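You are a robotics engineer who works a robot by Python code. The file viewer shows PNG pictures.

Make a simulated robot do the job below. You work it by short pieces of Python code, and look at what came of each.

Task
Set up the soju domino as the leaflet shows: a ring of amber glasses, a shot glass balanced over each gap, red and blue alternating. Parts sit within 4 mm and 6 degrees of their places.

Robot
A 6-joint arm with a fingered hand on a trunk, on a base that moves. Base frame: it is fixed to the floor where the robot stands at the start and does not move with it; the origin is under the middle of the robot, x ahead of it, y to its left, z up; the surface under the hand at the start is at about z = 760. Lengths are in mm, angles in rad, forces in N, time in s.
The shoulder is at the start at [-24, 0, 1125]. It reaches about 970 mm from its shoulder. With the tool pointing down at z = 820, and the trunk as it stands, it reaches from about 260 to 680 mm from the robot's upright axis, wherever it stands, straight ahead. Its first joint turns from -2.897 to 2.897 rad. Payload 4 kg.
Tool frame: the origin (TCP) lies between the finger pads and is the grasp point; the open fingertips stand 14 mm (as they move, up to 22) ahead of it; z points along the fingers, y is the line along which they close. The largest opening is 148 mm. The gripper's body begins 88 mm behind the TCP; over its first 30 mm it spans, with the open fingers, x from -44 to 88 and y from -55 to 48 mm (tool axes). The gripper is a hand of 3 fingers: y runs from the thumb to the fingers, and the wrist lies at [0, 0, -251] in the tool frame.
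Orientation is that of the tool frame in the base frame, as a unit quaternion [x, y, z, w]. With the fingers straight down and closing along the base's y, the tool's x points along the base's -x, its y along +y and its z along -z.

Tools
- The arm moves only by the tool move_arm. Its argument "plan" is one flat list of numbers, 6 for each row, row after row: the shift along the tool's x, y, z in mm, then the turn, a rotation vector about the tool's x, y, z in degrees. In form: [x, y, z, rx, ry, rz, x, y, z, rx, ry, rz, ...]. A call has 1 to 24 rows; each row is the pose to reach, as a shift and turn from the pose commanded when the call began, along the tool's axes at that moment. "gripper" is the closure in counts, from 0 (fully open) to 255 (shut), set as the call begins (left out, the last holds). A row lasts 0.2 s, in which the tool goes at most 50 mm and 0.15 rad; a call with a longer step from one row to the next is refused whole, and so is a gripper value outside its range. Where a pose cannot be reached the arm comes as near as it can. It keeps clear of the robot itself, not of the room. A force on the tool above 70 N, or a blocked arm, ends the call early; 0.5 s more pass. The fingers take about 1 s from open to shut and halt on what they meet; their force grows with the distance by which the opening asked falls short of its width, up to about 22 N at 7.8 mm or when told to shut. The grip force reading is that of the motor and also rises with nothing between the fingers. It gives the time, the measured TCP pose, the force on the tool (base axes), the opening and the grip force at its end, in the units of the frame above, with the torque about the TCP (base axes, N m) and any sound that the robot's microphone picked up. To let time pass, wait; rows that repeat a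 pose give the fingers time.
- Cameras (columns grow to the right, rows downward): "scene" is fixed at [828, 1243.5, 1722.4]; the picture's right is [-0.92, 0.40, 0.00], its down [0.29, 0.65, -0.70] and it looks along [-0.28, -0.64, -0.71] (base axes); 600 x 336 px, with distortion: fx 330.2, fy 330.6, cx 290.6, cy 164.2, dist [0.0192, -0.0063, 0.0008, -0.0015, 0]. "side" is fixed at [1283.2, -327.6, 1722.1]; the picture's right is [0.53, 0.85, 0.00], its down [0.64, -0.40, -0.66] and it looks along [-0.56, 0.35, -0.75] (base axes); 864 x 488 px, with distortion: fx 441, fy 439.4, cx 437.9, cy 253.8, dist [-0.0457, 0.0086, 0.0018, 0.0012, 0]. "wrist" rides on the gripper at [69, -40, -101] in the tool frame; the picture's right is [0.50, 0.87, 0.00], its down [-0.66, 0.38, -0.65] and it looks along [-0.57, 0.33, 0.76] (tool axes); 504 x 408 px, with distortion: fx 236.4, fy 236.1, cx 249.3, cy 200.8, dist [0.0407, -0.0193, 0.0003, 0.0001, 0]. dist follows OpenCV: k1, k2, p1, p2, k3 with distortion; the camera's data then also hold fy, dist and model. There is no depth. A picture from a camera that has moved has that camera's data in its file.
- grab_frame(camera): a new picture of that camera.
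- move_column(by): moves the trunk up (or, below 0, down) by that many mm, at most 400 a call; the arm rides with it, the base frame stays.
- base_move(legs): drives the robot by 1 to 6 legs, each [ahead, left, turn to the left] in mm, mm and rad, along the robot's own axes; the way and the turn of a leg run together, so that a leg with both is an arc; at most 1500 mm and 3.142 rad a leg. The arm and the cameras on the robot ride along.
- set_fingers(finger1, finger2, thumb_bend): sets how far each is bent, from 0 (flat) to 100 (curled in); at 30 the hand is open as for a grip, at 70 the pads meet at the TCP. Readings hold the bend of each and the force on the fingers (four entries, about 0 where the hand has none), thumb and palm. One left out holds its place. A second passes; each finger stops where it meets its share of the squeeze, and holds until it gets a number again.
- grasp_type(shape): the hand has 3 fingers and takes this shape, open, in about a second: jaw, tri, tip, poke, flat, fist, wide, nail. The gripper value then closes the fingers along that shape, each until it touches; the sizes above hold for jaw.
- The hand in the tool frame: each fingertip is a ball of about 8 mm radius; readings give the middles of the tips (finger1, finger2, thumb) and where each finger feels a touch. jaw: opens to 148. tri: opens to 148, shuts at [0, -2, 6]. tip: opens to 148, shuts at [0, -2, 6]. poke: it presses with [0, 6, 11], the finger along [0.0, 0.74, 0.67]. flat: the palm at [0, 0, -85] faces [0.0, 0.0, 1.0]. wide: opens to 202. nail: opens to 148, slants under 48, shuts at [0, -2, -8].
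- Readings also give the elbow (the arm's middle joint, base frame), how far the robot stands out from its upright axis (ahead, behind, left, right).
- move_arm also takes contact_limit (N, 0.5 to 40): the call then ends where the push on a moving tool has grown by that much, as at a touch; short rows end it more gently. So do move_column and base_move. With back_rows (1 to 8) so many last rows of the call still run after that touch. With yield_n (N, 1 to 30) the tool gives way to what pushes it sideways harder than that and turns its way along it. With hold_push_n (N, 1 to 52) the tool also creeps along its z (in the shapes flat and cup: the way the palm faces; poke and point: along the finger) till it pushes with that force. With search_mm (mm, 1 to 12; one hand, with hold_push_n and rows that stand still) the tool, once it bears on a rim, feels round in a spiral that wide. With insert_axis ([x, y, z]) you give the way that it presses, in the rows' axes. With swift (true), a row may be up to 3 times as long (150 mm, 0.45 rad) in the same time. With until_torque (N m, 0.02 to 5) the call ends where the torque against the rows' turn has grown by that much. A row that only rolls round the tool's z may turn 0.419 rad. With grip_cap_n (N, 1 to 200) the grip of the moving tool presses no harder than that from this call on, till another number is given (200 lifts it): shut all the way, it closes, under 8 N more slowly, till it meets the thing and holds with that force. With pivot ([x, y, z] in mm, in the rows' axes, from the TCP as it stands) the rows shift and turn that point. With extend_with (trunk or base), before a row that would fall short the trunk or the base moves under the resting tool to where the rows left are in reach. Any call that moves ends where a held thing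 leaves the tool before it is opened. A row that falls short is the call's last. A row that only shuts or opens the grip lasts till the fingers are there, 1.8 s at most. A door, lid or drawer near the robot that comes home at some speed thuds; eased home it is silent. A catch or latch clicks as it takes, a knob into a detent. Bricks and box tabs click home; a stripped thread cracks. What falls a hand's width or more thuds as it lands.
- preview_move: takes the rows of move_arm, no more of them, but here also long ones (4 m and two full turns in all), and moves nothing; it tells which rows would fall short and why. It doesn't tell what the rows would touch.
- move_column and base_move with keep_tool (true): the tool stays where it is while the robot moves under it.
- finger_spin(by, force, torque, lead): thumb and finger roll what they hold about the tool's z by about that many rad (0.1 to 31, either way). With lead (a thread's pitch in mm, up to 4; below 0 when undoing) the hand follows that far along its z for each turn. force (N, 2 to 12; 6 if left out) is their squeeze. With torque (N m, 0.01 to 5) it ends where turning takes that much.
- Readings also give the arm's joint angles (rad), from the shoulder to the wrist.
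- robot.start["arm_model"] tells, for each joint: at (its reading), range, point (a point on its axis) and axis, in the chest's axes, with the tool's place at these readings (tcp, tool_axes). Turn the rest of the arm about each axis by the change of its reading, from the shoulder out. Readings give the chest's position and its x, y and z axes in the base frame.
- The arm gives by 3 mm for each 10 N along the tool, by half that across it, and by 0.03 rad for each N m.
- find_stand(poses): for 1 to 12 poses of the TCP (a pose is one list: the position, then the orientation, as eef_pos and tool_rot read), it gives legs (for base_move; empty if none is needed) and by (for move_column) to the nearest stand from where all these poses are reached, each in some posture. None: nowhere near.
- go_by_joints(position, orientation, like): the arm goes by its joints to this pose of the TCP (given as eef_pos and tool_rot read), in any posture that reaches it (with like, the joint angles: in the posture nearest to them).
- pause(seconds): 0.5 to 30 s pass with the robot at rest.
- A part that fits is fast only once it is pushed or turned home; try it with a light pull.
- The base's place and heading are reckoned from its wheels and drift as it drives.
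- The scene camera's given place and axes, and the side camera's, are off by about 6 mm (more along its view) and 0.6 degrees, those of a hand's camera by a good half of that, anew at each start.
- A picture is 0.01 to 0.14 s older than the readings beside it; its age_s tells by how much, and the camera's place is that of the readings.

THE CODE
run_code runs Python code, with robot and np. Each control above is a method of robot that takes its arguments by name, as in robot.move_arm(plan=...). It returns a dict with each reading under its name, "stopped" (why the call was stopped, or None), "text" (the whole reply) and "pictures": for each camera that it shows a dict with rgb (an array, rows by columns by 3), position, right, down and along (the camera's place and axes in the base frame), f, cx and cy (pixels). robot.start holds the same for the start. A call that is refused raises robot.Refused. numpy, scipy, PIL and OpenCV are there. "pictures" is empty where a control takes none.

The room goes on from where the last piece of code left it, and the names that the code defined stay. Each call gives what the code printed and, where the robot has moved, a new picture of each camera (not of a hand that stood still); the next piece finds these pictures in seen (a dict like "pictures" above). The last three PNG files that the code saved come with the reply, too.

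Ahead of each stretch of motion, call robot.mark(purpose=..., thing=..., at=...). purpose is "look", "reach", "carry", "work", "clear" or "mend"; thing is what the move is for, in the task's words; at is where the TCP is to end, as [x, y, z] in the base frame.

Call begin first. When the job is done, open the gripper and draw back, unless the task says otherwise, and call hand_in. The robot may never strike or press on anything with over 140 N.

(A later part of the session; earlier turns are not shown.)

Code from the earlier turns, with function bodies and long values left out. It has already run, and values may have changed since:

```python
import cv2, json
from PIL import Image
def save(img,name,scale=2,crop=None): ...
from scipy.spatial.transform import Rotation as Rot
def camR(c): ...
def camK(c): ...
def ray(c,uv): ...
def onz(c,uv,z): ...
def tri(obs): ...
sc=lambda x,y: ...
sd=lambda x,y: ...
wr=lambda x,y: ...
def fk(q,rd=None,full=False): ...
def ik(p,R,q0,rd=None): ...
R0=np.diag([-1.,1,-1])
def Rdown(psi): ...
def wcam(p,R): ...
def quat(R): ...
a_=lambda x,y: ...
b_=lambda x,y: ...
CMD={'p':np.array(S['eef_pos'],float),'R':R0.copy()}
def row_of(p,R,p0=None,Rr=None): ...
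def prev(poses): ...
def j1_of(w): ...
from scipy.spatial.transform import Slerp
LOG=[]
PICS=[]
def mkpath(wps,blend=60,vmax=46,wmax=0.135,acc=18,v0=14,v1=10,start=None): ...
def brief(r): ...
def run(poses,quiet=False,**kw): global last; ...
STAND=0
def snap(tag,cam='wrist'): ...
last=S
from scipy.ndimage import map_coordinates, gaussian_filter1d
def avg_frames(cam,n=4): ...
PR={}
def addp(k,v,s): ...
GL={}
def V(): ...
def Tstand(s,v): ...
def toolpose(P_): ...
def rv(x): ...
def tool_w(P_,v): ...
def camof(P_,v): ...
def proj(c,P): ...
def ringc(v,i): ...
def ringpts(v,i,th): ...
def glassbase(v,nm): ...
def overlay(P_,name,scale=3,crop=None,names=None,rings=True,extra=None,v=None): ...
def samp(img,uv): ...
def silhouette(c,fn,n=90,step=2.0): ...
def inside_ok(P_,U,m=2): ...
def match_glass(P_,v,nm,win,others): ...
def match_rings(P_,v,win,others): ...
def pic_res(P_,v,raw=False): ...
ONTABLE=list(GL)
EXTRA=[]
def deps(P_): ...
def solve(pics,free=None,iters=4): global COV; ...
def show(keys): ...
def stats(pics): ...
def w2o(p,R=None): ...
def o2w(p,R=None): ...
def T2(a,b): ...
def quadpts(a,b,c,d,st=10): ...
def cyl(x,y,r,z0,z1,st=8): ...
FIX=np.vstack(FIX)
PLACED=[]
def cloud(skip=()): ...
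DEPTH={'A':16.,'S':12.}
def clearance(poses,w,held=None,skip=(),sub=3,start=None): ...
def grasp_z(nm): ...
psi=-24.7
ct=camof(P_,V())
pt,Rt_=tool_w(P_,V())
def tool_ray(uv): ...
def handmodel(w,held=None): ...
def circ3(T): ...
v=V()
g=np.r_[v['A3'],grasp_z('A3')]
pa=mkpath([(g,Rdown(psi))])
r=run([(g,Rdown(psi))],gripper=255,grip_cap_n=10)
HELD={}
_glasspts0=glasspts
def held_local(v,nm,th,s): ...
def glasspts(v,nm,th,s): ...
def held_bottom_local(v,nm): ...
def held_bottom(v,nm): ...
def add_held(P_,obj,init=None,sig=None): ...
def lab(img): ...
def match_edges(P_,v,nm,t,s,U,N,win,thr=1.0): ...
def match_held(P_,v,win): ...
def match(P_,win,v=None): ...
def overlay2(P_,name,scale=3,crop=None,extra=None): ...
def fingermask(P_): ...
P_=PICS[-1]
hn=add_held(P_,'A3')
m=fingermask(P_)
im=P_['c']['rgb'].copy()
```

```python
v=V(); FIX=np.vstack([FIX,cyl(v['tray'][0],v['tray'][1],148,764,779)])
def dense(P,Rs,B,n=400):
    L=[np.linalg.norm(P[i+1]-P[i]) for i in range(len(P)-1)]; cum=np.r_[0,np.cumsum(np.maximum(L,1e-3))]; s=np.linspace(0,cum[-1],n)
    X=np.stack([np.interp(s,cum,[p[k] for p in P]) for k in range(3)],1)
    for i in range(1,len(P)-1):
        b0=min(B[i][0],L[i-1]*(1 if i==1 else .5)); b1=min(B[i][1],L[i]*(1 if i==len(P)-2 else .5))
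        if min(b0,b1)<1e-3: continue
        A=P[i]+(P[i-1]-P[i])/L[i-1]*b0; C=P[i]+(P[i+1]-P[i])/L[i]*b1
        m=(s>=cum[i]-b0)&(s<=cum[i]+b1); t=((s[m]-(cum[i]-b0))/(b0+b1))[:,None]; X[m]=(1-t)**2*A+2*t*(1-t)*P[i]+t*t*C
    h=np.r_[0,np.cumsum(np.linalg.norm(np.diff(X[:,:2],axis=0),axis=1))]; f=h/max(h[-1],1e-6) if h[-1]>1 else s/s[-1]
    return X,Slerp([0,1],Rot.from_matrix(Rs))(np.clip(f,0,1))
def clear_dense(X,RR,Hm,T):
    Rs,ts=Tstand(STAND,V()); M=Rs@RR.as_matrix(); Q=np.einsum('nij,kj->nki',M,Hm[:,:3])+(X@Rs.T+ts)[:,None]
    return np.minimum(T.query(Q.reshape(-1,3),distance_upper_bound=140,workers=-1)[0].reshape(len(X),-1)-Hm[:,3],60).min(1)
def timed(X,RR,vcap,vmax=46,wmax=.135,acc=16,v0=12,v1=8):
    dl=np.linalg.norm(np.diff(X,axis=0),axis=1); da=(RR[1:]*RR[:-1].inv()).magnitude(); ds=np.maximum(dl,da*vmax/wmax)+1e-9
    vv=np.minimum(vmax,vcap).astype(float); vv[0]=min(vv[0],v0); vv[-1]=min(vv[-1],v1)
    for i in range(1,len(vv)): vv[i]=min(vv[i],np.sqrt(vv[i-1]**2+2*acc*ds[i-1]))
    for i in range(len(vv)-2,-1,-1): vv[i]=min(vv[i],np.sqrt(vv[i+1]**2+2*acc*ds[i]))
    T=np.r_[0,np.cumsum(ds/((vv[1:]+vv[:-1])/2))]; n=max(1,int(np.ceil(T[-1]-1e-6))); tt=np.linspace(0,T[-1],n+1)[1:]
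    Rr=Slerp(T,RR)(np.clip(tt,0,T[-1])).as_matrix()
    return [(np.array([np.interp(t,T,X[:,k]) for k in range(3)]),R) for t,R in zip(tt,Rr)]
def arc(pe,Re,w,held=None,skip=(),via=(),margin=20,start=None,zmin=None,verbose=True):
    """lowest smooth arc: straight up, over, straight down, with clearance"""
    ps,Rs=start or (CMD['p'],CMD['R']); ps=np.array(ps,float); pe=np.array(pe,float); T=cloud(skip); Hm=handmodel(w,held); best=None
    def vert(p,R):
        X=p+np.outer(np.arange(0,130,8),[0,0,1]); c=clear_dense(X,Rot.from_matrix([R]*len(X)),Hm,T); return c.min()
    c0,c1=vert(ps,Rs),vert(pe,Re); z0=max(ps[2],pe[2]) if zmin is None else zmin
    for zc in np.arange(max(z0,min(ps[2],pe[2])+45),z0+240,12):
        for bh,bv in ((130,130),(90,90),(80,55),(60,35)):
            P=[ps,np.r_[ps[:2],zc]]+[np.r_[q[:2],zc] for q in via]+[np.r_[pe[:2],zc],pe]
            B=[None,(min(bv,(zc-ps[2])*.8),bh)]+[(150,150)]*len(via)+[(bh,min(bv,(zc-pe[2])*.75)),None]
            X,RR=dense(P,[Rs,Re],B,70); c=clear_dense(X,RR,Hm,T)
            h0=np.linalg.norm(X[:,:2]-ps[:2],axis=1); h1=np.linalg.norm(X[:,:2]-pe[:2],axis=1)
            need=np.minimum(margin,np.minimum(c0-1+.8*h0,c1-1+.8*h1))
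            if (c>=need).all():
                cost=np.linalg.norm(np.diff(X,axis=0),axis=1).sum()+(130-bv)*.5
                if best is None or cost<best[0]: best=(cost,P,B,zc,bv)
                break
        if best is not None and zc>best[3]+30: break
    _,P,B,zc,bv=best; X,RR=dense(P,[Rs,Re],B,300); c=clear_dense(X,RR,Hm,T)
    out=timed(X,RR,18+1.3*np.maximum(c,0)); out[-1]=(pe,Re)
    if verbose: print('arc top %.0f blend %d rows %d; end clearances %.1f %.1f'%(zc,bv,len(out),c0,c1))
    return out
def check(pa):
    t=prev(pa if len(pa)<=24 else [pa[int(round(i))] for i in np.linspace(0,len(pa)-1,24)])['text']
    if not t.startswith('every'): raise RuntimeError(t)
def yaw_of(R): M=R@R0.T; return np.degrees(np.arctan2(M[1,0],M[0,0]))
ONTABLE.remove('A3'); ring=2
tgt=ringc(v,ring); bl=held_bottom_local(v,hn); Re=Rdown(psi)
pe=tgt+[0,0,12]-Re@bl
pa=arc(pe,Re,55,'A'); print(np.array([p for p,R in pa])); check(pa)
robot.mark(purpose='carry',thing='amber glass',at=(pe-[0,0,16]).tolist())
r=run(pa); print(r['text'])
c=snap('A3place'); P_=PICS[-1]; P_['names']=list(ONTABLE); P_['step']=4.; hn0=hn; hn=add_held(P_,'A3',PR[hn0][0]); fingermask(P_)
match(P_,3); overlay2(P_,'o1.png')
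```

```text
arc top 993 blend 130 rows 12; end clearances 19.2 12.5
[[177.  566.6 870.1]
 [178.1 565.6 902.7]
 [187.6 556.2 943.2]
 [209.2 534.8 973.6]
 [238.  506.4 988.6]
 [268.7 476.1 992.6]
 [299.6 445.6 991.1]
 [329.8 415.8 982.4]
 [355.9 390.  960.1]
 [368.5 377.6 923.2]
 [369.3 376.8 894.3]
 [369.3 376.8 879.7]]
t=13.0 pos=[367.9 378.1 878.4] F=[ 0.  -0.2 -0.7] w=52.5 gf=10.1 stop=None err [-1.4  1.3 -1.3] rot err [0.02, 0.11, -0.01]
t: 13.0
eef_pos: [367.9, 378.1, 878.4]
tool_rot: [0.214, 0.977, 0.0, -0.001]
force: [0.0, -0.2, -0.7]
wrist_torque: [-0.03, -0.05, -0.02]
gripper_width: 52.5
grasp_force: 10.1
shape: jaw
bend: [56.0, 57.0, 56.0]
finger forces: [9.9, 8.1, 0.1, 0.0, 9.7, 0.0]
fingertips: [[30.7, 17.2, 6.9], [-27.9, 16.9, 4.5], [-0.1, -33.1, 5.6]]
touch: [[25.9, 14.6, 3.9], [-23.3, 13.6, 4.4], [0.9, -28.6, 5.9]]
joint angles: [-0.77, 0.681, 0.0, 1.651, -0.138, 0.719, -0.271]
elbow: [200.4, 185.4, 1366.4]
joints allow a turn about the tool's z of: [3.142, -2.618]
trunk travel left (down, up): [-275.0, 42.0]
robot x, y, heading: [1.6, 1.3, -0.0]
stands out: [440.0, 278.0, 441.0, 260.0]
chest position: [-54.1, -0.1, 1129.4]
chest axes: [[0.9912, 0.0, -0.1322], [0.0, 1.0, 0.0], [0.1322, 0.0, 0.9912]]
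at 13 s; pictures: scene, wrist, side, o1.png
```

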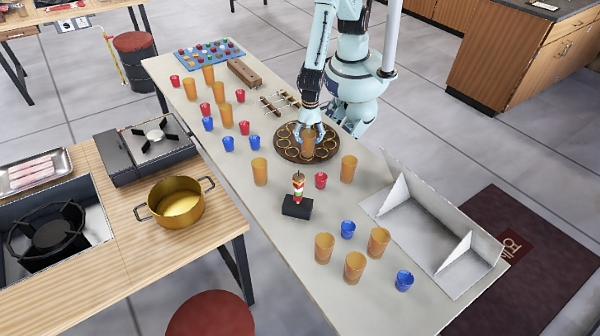

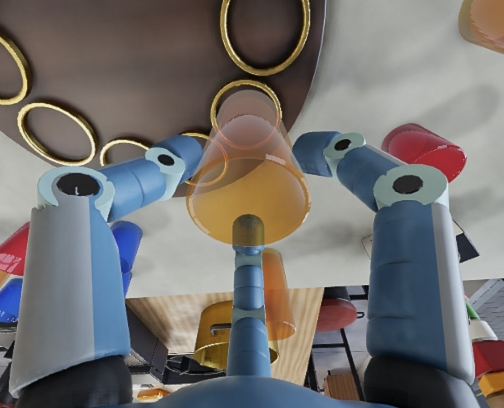

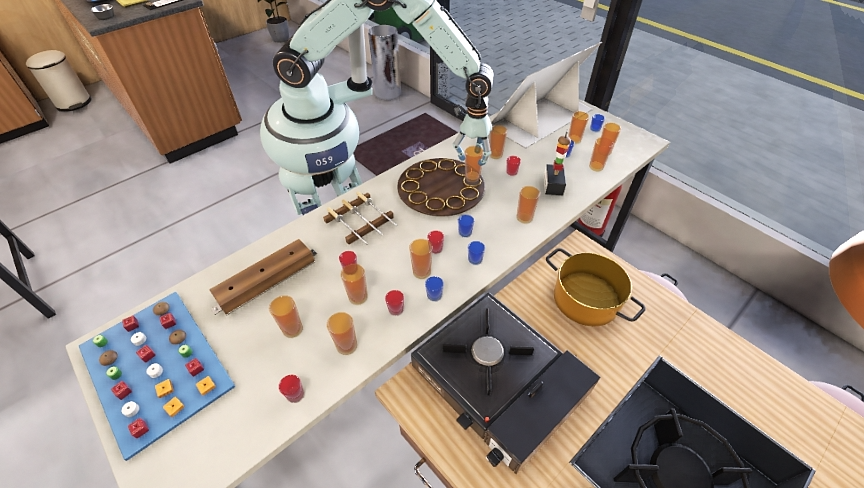

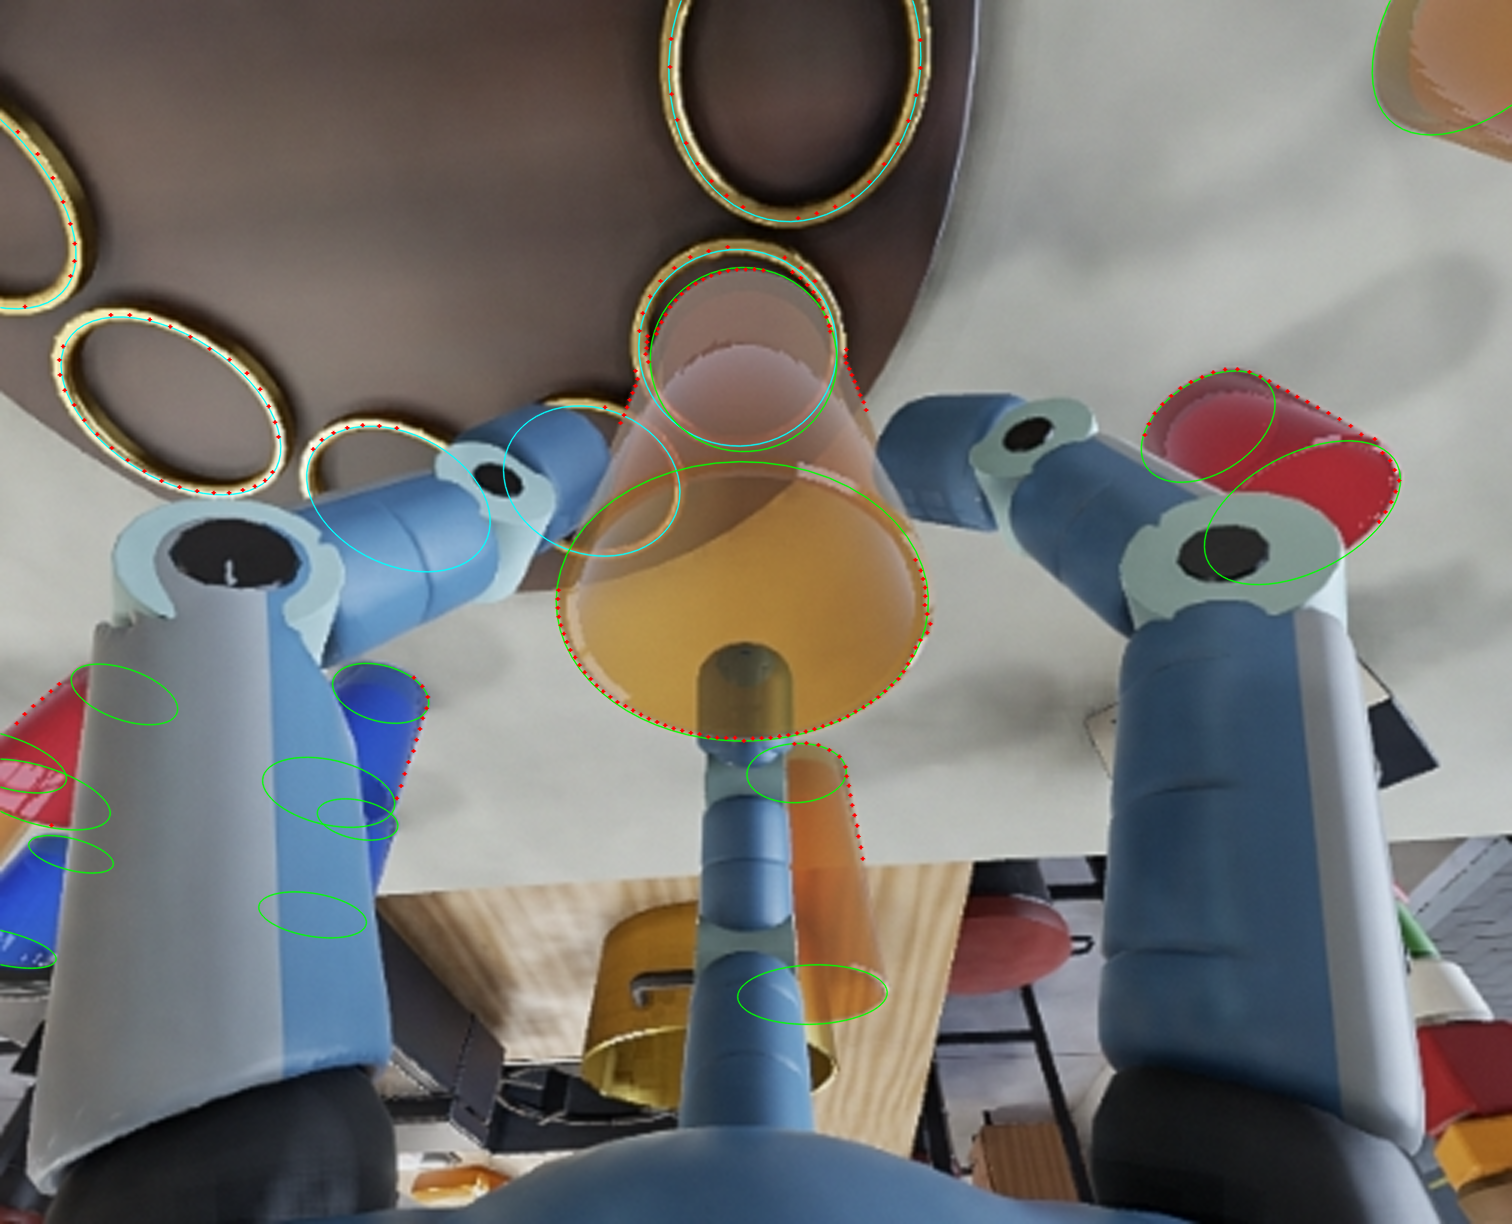

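```python
def tie(h0,h1): EXTRA.append((lambda v:(v[h0]-v[h1])/np.array([.3,.3,.3,.4,.4]),{h0,h1}))
tie(hn0,hn)
for win in (2,2): match(P_,win); solve(PICS,iters=2)
stats([P_]); show(['wrist','tray','tz','A','S',hn0,hn,'pic_A3place']); v=V(); print(held_bottom_local(v,hn),held_bottom(v,hn),held_bottom(v,hn)-ringc(v,ring),tool_w(P_,v)[0]-CMD['p'])
save(P_['c']['rgb'],'z1.png',6,(170,0,350,150)); save(P_['c']['rgb'],'z2.png',7,(0,20,180,180))
th=np.linspace(0,2*np.pi,200); circ=lambda r,z:np.c_[v['tray'][0]+r*np.cos(th),v['tray'][1]+r*np.sin(th),z+0*th]
overlay(PICS[5],'z3.png',7,(0,70,160,280),names=[],extra=[circ(145,775),circ(145,763.5)])
```

```text
A3place A1:16/0.09 R1:31/0.20 R2:7/0.12 B3:12/0.10 rings:79/0.20 Ah_A3place:114/0.29
wrist [-0.94, 1.33, 0.71, 0.44, -0.3, -0.34] +- [0.58, 0.5, 1.11, 0.06, 0.06, 0.06]
tray [327.15, 283.29, 779.8, 103.37, -6.67, 28.04] +- [0.66, 0.52, 1.21, 0.15, 0.08, 0.06]
tz [763.68] +- [1.25]
A [25.22, 29.42, 104.12] +- [0.2, 0.16, 0.42]
S [19.91, 23.62, 51.23] +- [0.23, 0.22, 0.4]
Ah_A3grip [-0.02, 0.1, -16.28, -0.6, -0.59] +- [0.42, 0.41, 1.11, 0.25, 0.34]
Ah_A3place [0.08, 0.19, -16.17, -0.87, -0.42] +- [0.42, 0.41, 1.12, 0.26, 0.34]
pic_A3place [0.45, 0.01, 0.23, 0.03, 0.0, -0.01] +- [0.36, 0.35, 0.36, 0.06, 0.06, 0.05]
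[-0.5  1.4 87.9] [369.2 379.3 791. ] [-1.1  2.1 11.2] [-1.   1.4 -0.7]
at 13 s; pictures: z1.png, z2.png, z3.png
```

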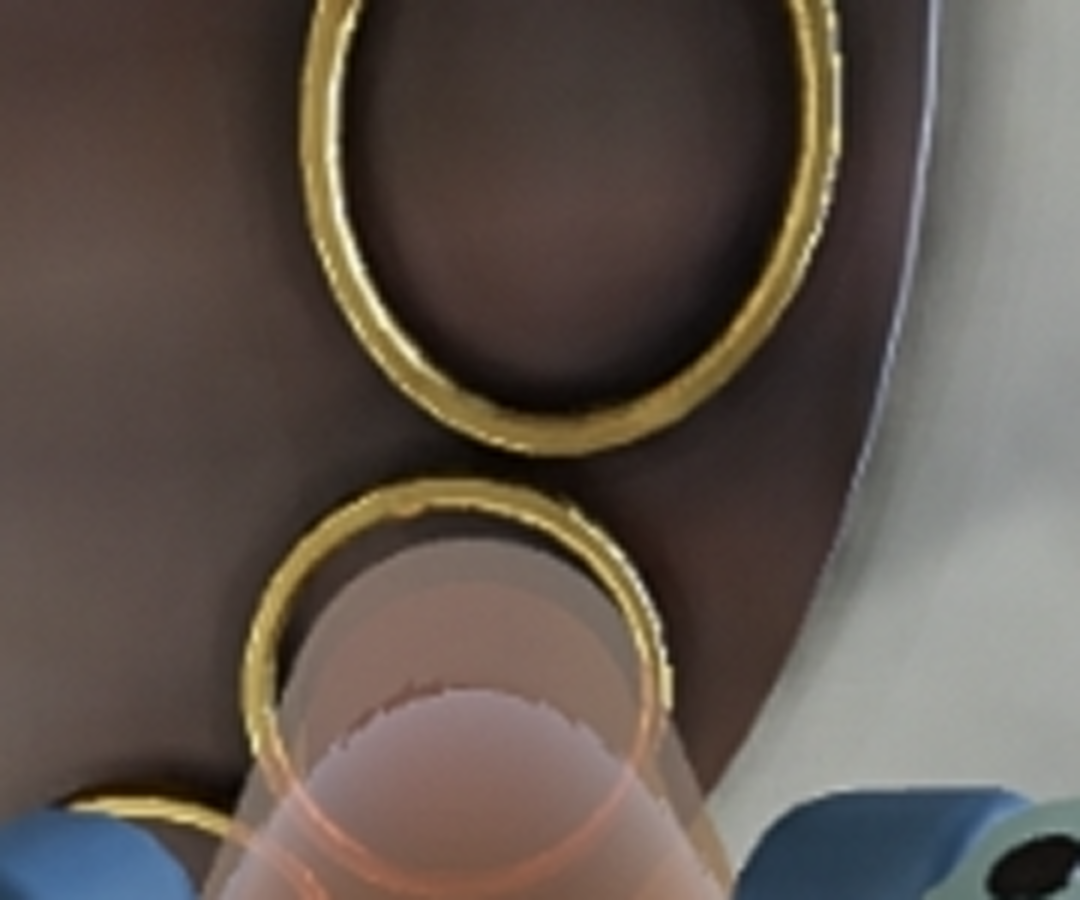

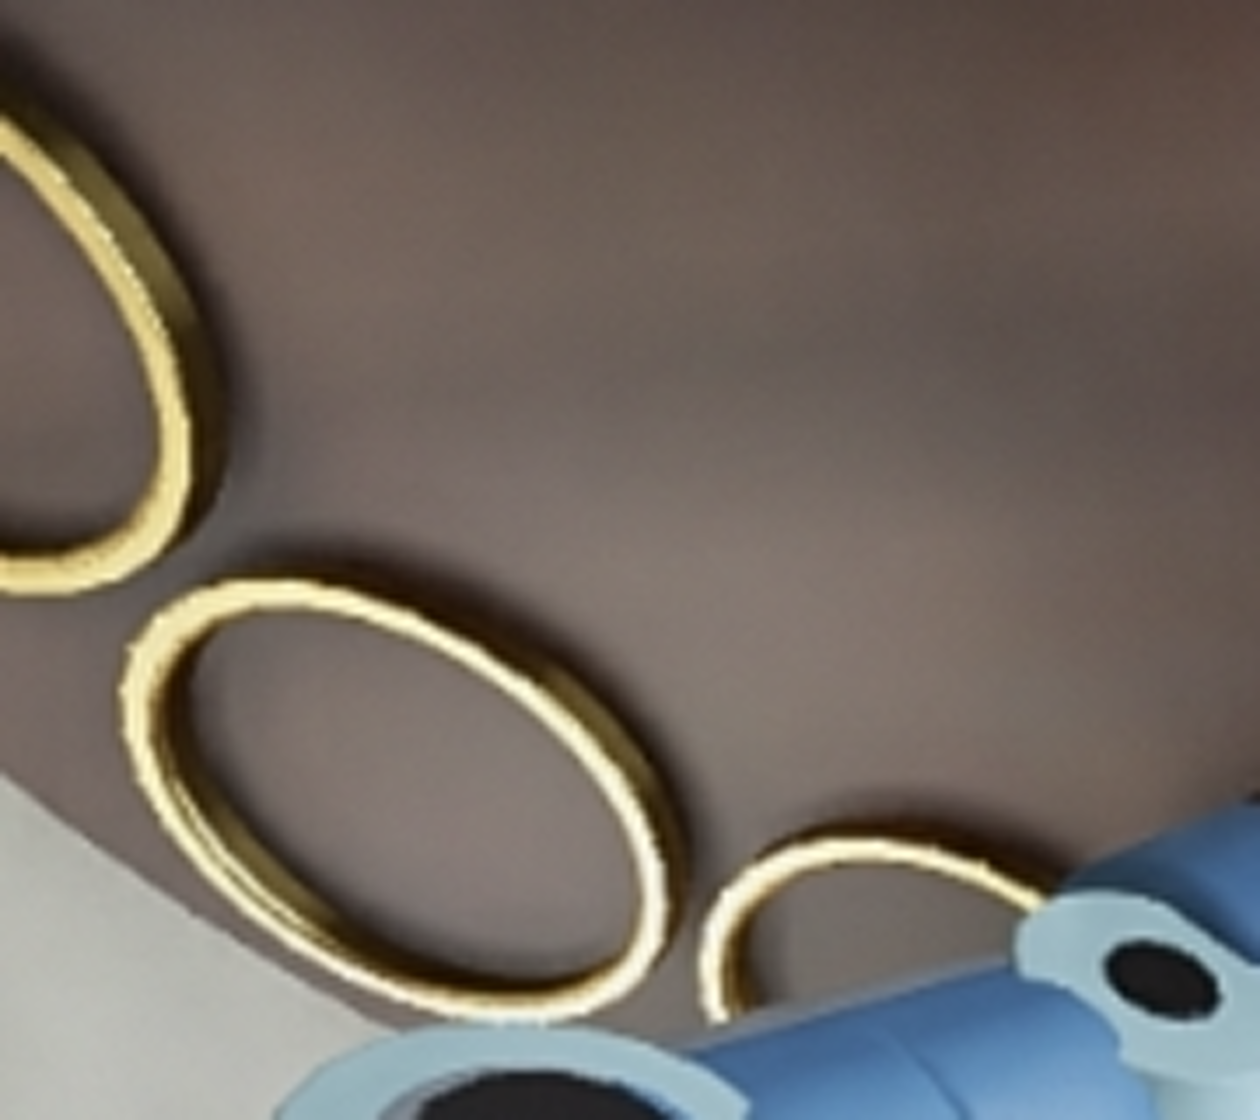

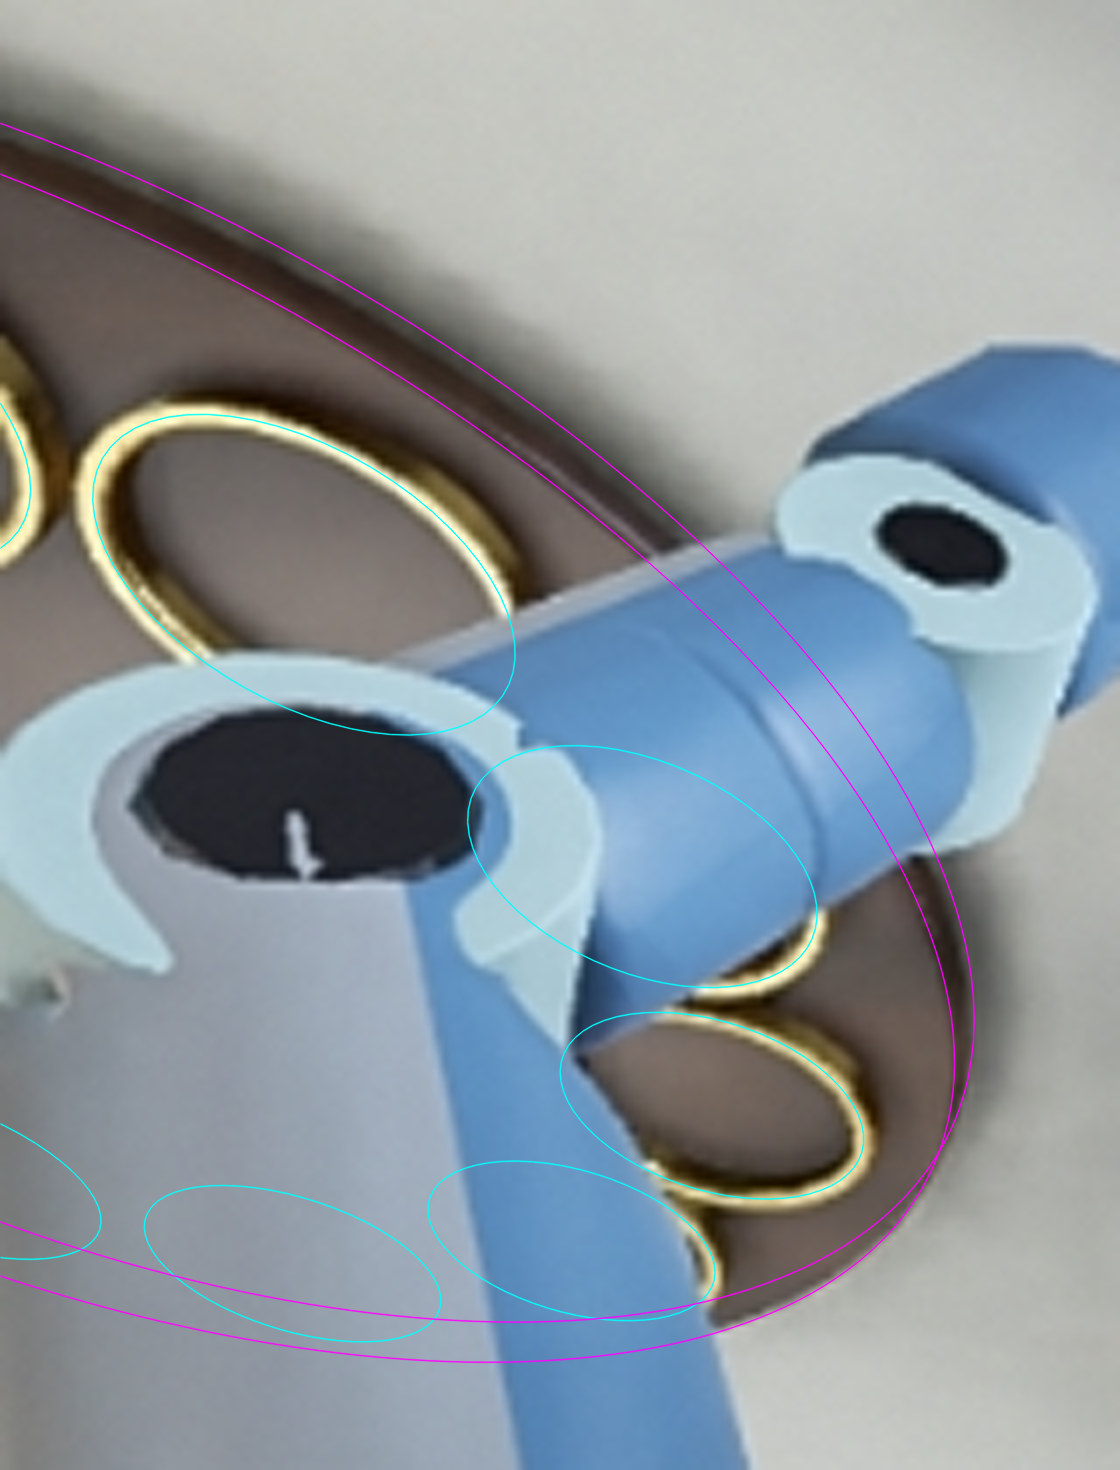

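```python
d=ringc(v,ring)-held_bottom(v,hn); p0=CMD['p'].copy()
r=run([(p0+[d[0]*.8,d[1]*.8,-4.5],Re),(p0+[d[0],d[1],-8.5],Re)])
c=snap('A3place2'); P_=PICS[-1]; P_['names']=list(ONTABLE); P_['step']=4.; hn0=hn; hn=add_held(P_,'A3',PR[hn0][0]); fingermask(P_); tie(hn0,hn)
for win in (2,2): match(P_,win); solve(PICS,iters=2)
stats([P_]); show(['wrist','tray','tz',hn,'pic_A3place2']); v=V(); print(held_bottom_local(v,hn),held_bottom(v,hn),held_bottom(v,hn)-ringc(v,ring),tool_w(P_,v)[0]-CMD['p'])
overlay2(P_,'o1.png',6,(170,0,350,170))
```

```text
t=13.9 pos=[370.6 375.3 870.1] F=[-0.6 -0.8 -1.2] w=52.5 gf=9.7 stop=None err [ 0.1  0.6 -1.1] rot err [0.02, 0.11, -0.01]
A3place2 A1:16/0.14 R1:34/0.20 R2:7/0.05 B3:14/0.14 rings:77/0.20 Ah_A3place2:113/0.25
wrist [-0.89, 1.21, 0.68, 0.44, -0.31, -0.34] +- [0.5, 0.43, 1.01, 0.06, 0.06, 0.06]
tray [327.19, 283.19, 779.71, 103.41, -6.66, 28.05] +- [0.59, 0.45, 1.11, 0.14, 0.07, 0.05]
tz [763.6] +- [1.14]
Ah_A3place2 [0.06, 0.13, -16.08, -0.92, -0.36] +- [0.37, 0.35, 1.02, 0.25, 0.31]
pic_A3place2 [-0.46, 0.09, 0.18, 0.02, 0.02, 0.01] +- [0.32, 0.31, 0.32, 0.06, 0.06, 0.04]
[-0.5  1.5 88. ] [370.7 376.7 782.4] [ 0.4 -0.5  2.7] [-0.6  0.7 -0.7]
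at 14 s; pictures: scene, wrist, side, o1.png
```

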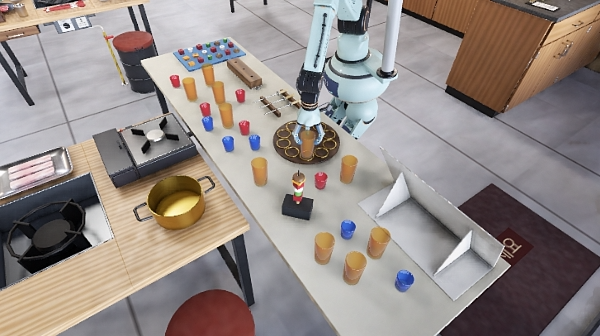

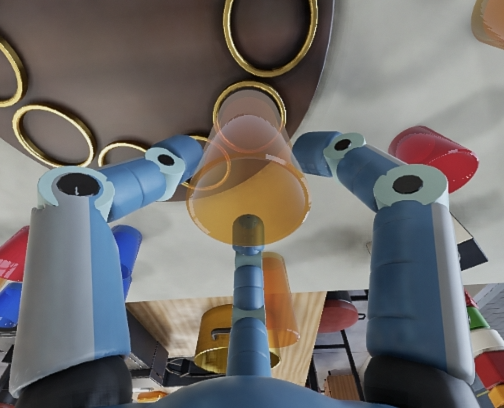

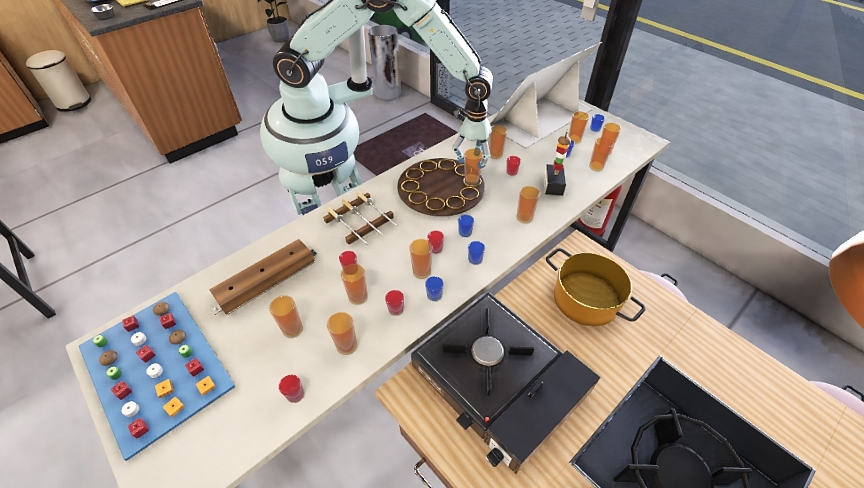

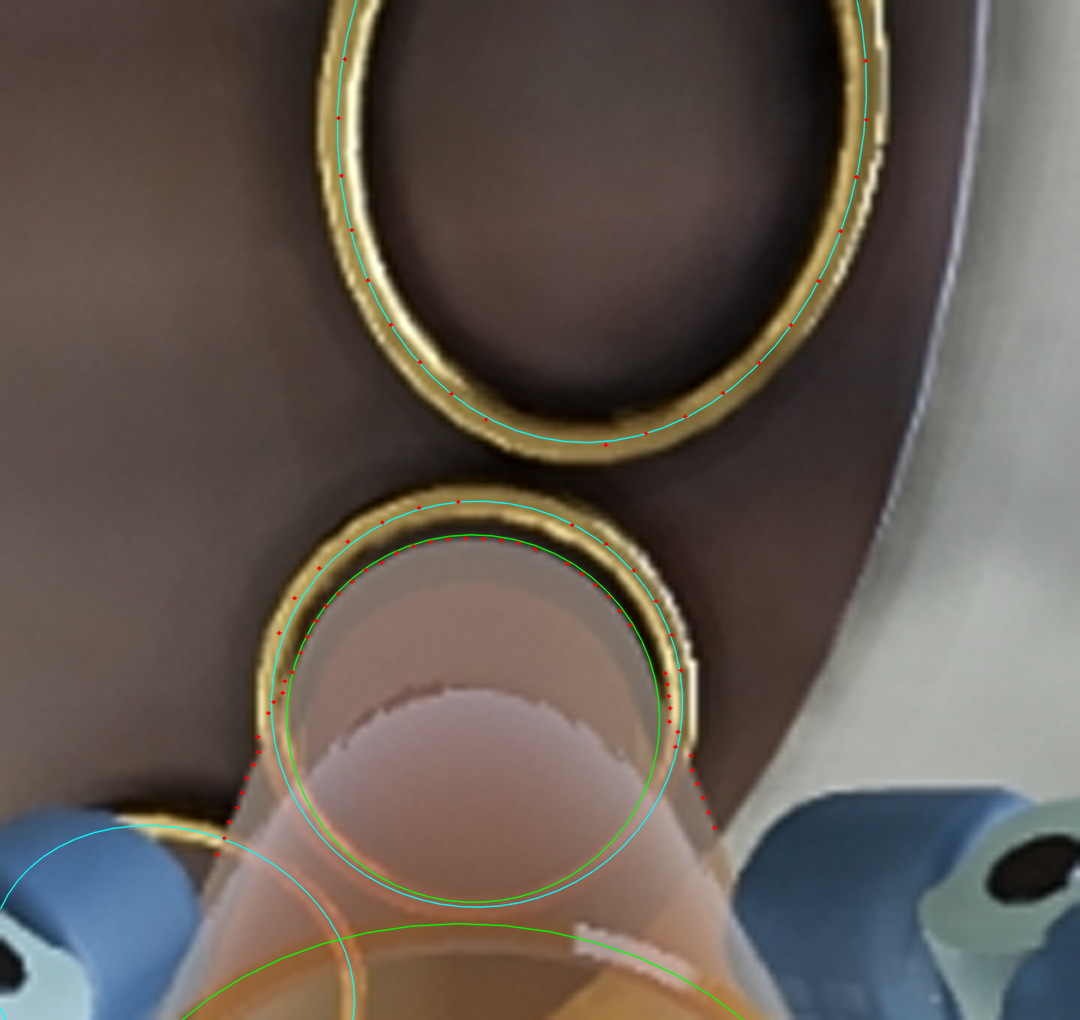

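```python
p0=CMD['p'].copy()
r=run([(p0+[-.3,.4,-z],Re) for z in [2,4,5.5,7,8,9,10,11,12]],contact_limit=2.0)
c=snap('A3down'); P_=PICS[-1]; P_['names']=list(ONTABLE); P_['step']=4.; hn0=hn; hn=add_held(P_,'A3',PR[hn0][0]); fingermask(P_)
EXTRA.append((lambda v,a=hn0,b=hn:(v[a]-v[b])/np.array([.5,.5,1,1,1]),{hn0,hn}))
for win in (2,2): match(P_,win); solve(PICS,iters=2)
stats([P_]); show(['wrist','tray','tz',hn,'pic_A3down']); v=V(); print(held_bottom_local(v,hn),held_bottom(v,hn),held_bottom(v,hn)-ringc(v,ring),tool_w(P_,v)[0]-CMD['p'])
overlay2(P_,'o1.png',6,(170,0,350,170))
```

```text
STOPPED t: 15.9
eef_pos: [369.5, 375.8, 863.4]
tool_rot: [0.214, 0.977, 0.0, -0.001]
force: [0.5, -0.1, -0.3]
wrist_torque: [0.04, 0.03, 0.02]
gripper_width: 52.4
grasp_force: 9.6
shape: jaw
bend: [56.0, 57.0, 56.0]
finger forces: [9.2, 8.4, 0.1, 0.1, 9.4, 0.1]
fingertips: [[30.7, 17.2, 6.9], [-28.7, 16.5, 6.1], [-0.1, -33.1, 5.6]]
touch: [[25.1, 14.8, 5.3], [-24.0, 14.0, 5.1], [0.9, -28.4, 6.0]]
joint angles: [-0.763, 0.709, 0.0, 1.651, -0.141, 0.689, -0.271]
elbow: [205.6, 187.6, 1355.3]
joints allow a turn about the tool's z of: [3.142, -2.618]
trunk travel left (down, up): [-275.0, 42.0]
robot x, y, heading: [1.6, 1.3, -0.0]
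stands out: [441.0, 278.0, 440.0, 260.0]
chest position: [-54.1, -0.1, 1129.4]
chest axes: [[0.9912, 0.0, -0.1322], [0.0, 1.0, 0.0], [0.1322, 0.0, 0.9912]]
stopped in row 8: the force on the tool changed by as much as was asked; the commanded pose now lies on the row's line, as far along as the tool got
t=15.9 pos=[369.5 375.8 863.4] F=[ 0.5 -0.1 -0.3] w=52.4 gf=9.6 stop=stopped in row 8: the force on the tool changed by as much as was asked; the commanded pose now lies on the row's line, as far along as the tool got err [0. 0. 0.] rot err [0.0, 0.0, 0.0]
A3down A1:16/0.12 R1:35/0.22 R2:6/0.07 B3:12/0.09 rings:62/0.23 Ah_A3down:116/0.22
wrist [-0.81, 1.16, 0.68, 0.44, -0.3, -0.35] +- [0.46, 0.39, 0.95, 0.06, 0.05, 0.06]
tray [327.16, 283.06, 779.72, 103.42, -6.67, 28.04] +- [0.55, 0.41, 1.03, 0.14, 0.07, 0.05]
tz [763.61] +- [1.06]
Ah_A3down [0.02, 0.09, -16.29, -0.84, 0.18] +- [0.37, 0.34, 0.96, 0.28, 0.33]
pic_A3down [-0.26, 0.54, -0.06, 0.03, 0.0, 0.01] +- [0.29, 0.29, 0.3, 0.05, 0.06, 0.04]
[ 0.3  1.3 87.8] [369.8 377.7 775.7] [-0.5  0.6 -4. ] [0.2 0.4 0.1]
at 16 s; pictures: scene, wrist, side, o1.png
```

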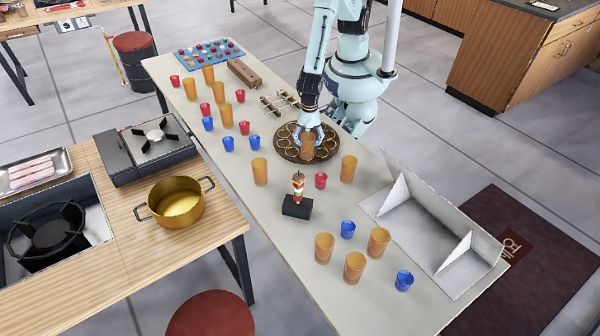

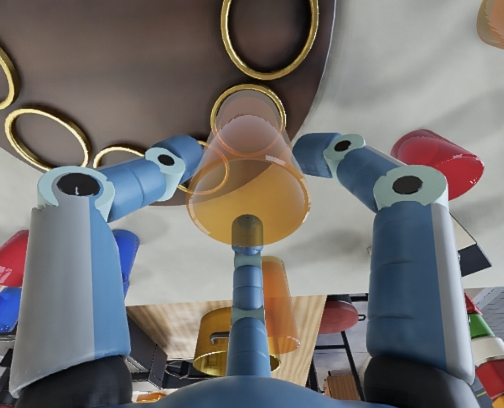

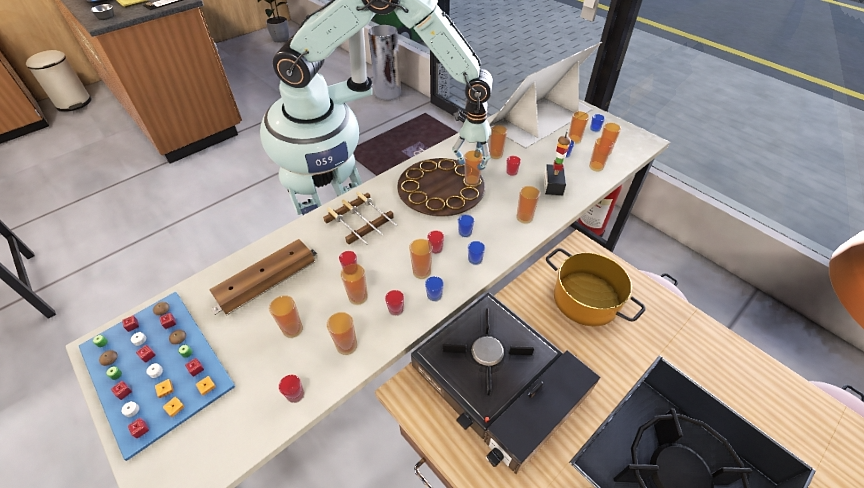

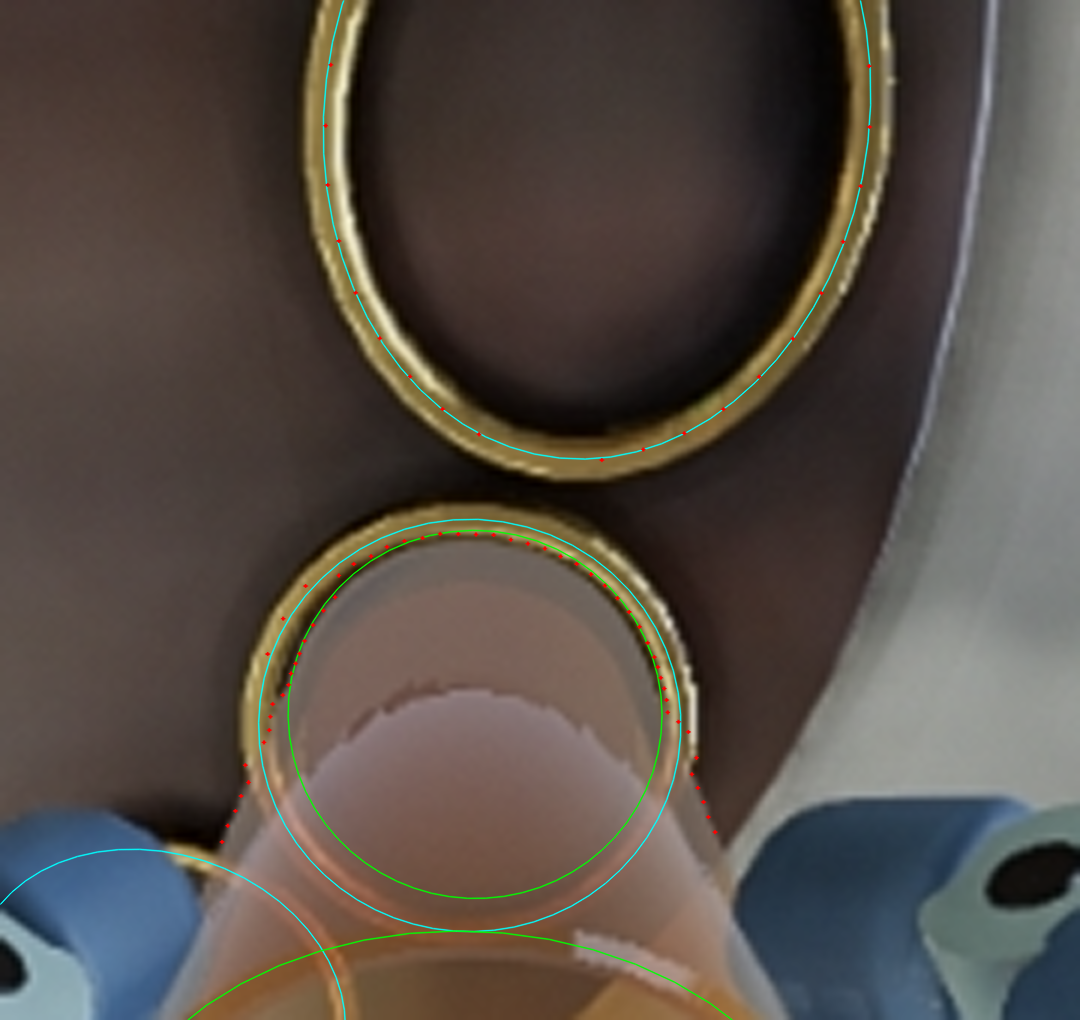

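```python
def run(poses,quiet=False,free=True,**kw):
    global last
    while poses:
        part,poses=poses[:24],poses[24:]
        plan=[float(x) for p,R in part for x in row_of(p,R)]
        r=robot.move_arm(plan=plan,**kw); last=r; meas=np.array(r['eef_pos'],float)
        LOG.append({k:v for k,v in r.items() if k!='pictures'}); LOG[-1]['cmd']=(part[-1][0].copy(),part[-1][1].copy())
        if r['stopped']:
            if 'contact_limit' in kw and 'as much as was asked' in r['stopped']:
                CMD['p']=np.r_[part[-1][0][:2],meas[2]]; CMD['R']=part[-1][1].copy(); err=meas-CMD['p']; break
            CMD['p']=meas; CMD['R']=Rot.from_quat(r['tool_rot']).as_matrix(); raise RuntimeError(r['text'])
        CMD['p'],CMD['R']=np.array(part[-1][0],float),part[-1][1].copy(); err=meas-CMD['p']
    if not quiet: print(brief(r)[:110],'err',err,'rot',np.round(np.degrees(Rot.from_matrix(Rot.from_quat(r['tool_rot']).as_matrix()@CMD['R'].T).as_rotvec()),2).tolist())
    if 'sound' in r['text'] or 'heard' in r['text']: print(r['text'])
    if free: CMD['p']=CMD['p']+.35*err
    return r
CMD['p']=np.r_[(p0+[-.3,.4,0])[:2]+[-.6,.8],863.4]; CMD['R']=Re.copy()
TRAYZ=-4.0
OPEN={'A':118,'S':138}; WOPEN={'A':80,'S':68}
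ST={'obj':'A3','hn':hn,'ring':2}; RINGOF={}
def register():
    v=V(); b=held_bottom(v,ST['hn']); nm=ST['obj'][0]+'p%d'%ST['ring']; GL[nm]=GL[ST['obj']]
    addp(nm,b,[1,1,.5]); PLACED.append(nm); RINGOF[nm]=ST['ring']; return nm
def let_go():
    nm=register(); kind=GL[nm]
    robot.mark(purpose='clear',thing=THING[nm[0]],at=CMD['p'].tolist())
    run([(CMD['p'].copy(),CMD['R'])],gripper=OPEN[kind],free=False)
THING={'A':'amber glass','B':'blue shot glass','R':'red shot glass'}
def local_fit(P_,wins=(3,2,2),extra=()):
    fr={'pic_'+P_['tag'],P_.get('held'),*extra}
    for win in wins: match(P_,win); solve([P_],free=fr,iters=2)
def newpic(tag,skip=None):
    snap(tag); P_=PICS[-1]; P_['names']=[n for n in ONTABLE+PLACED if n!=skip]; P_['step']=4.; return P_
def plan_reach(nm,psi,via=(),start=None):
    v=V(); g,R=w2o(np.r_[v[nm],grasp_z(nm)],Rdown(psi)); pa=arc(g,R,WOPEN[GL[nm]],via=[w2o(np.r_[q,0]) for q in via],start=start); check(pa); return pa
def grip(nm):
    r=run([(CMD['p'].copy(),CMD['R'])],gripper=255,grip_cap_n=10,free=False); print('fingers',r['finger forces'],r.get('touch'))
    P_=newpic(nm+'grip',nm); hn=add_held(P_,nm); fingermask(P_)
    EXTRA.append((lambda v,hn=hn:np.array([(held_bottom(v,hn)[2]-v['tz'][0])/.4]),{hn,'tz',GL[nm],'pic_'+P_['tag']}))
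    local_fit(P_); v=V(); ST.update(obj=nm,hn=hn); stats([P_]); show([hn,'pic_'+P_['tag']]); print('foot in tool',held_bottom_local(v,hn),'moved',held_bottom(v,hn)[:2]-v[nm])
    ONTABLE.remove(nm); return P_
def reach(nm,pa):
    robot.mark(purpose='reach',thing=THING[nm[0]],at=pa[-1][0].tolist()); run(pa,gripper=OPEN[GL[nm]])
PLACED.append('tmp'); GL['tmp']='A'; addp('tmp',held_bottom(V(),hn),1)
pa=plan_reach('A2',20); PLACED.remove('tmp'); print(np.array([p for p,R in pa]))
let_go(); reach('A2',pa)
P_=newpic('A2pre'); fingermask(P_); local_fit(P_,extra=['A2']); v=V(); pt,Rt_=tool_w(P_,v); print('glass - tool',v['A2']-pt[:2]); 
if np.linalg.norm(v['A2']-pt[:2])<3:
    P_=grip('A2')
overlay2(P_,'o1.png')
```

```text
arc top 933 blend 130 rows 10; end clearances 8.3 9.8
[[369.5 376.  881.3]
 [364.5 385.5 908.3]
 [350.7 411.4 925.8]
 [336.4 438.4 931.6]
 [322.1 465.5 932.6]
 [307.7 492.5 930. ]
 [293.4 519.5 920.4]
 [281.5 542.  893.3]
 [279.8 545.2 865.9]
 [279.8 545.2 851.7]]
t=17.0 pos=[370.3 374.7 864. ] F=[ 0.4  0.5 -0.8] w=79.2 gf=0.0 stop=None err [ 0.7 -1.2  0.6] rot [0.02, 0.11, -0.01]
t=19.4 pos=[279.3 544.7 847.2] F=[-0.2 -0.5 -0.3] w=79.3 gf=0.0 stop=None err [-0.5 -0.5 -4.5] rot [-0.36, 0.05, 0.17]
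glass - tool [0.8 1.8]
t=20.9 pos=[279.2 544.7 847.5] F=[-0.1 -0.5 -0.6] w=53.4 gf=10.0 stop=None err [-0.4 -0.3 -2.6] rot [-0.21, -0.15, 0.04]
fingers [4.2, 4.6, 0.1, 0.1, 4.5, 0.1] [[23.6, 13.6, 5.1], [-25.0, 16.0, 6.0], [0.9, -28.2, 5.2]]
A2grip A4:12/0.22 A5:26/0.52 A6:37/0.20 R1:17/0.42 B1:17/0.13 Ah_A2grip:119/0.11
Ah_A2grip [-0.29, 0.51, -19.24, -1.0, -1.32] +- [0.32, 0.22, 0.26, 0.25, 0.31]
pic_A2grip [-0.47, -0.43, 0.46, 0.02, 0.01, 0.04] +- [0.35, 0.36, 0.3, 0.06, 0.07, 0.05]
foot in tool [-2.1  1.9 84.8] moved [0.4 1.1]
at 21 s; pictures: scene, wrist, side, o1.png
```

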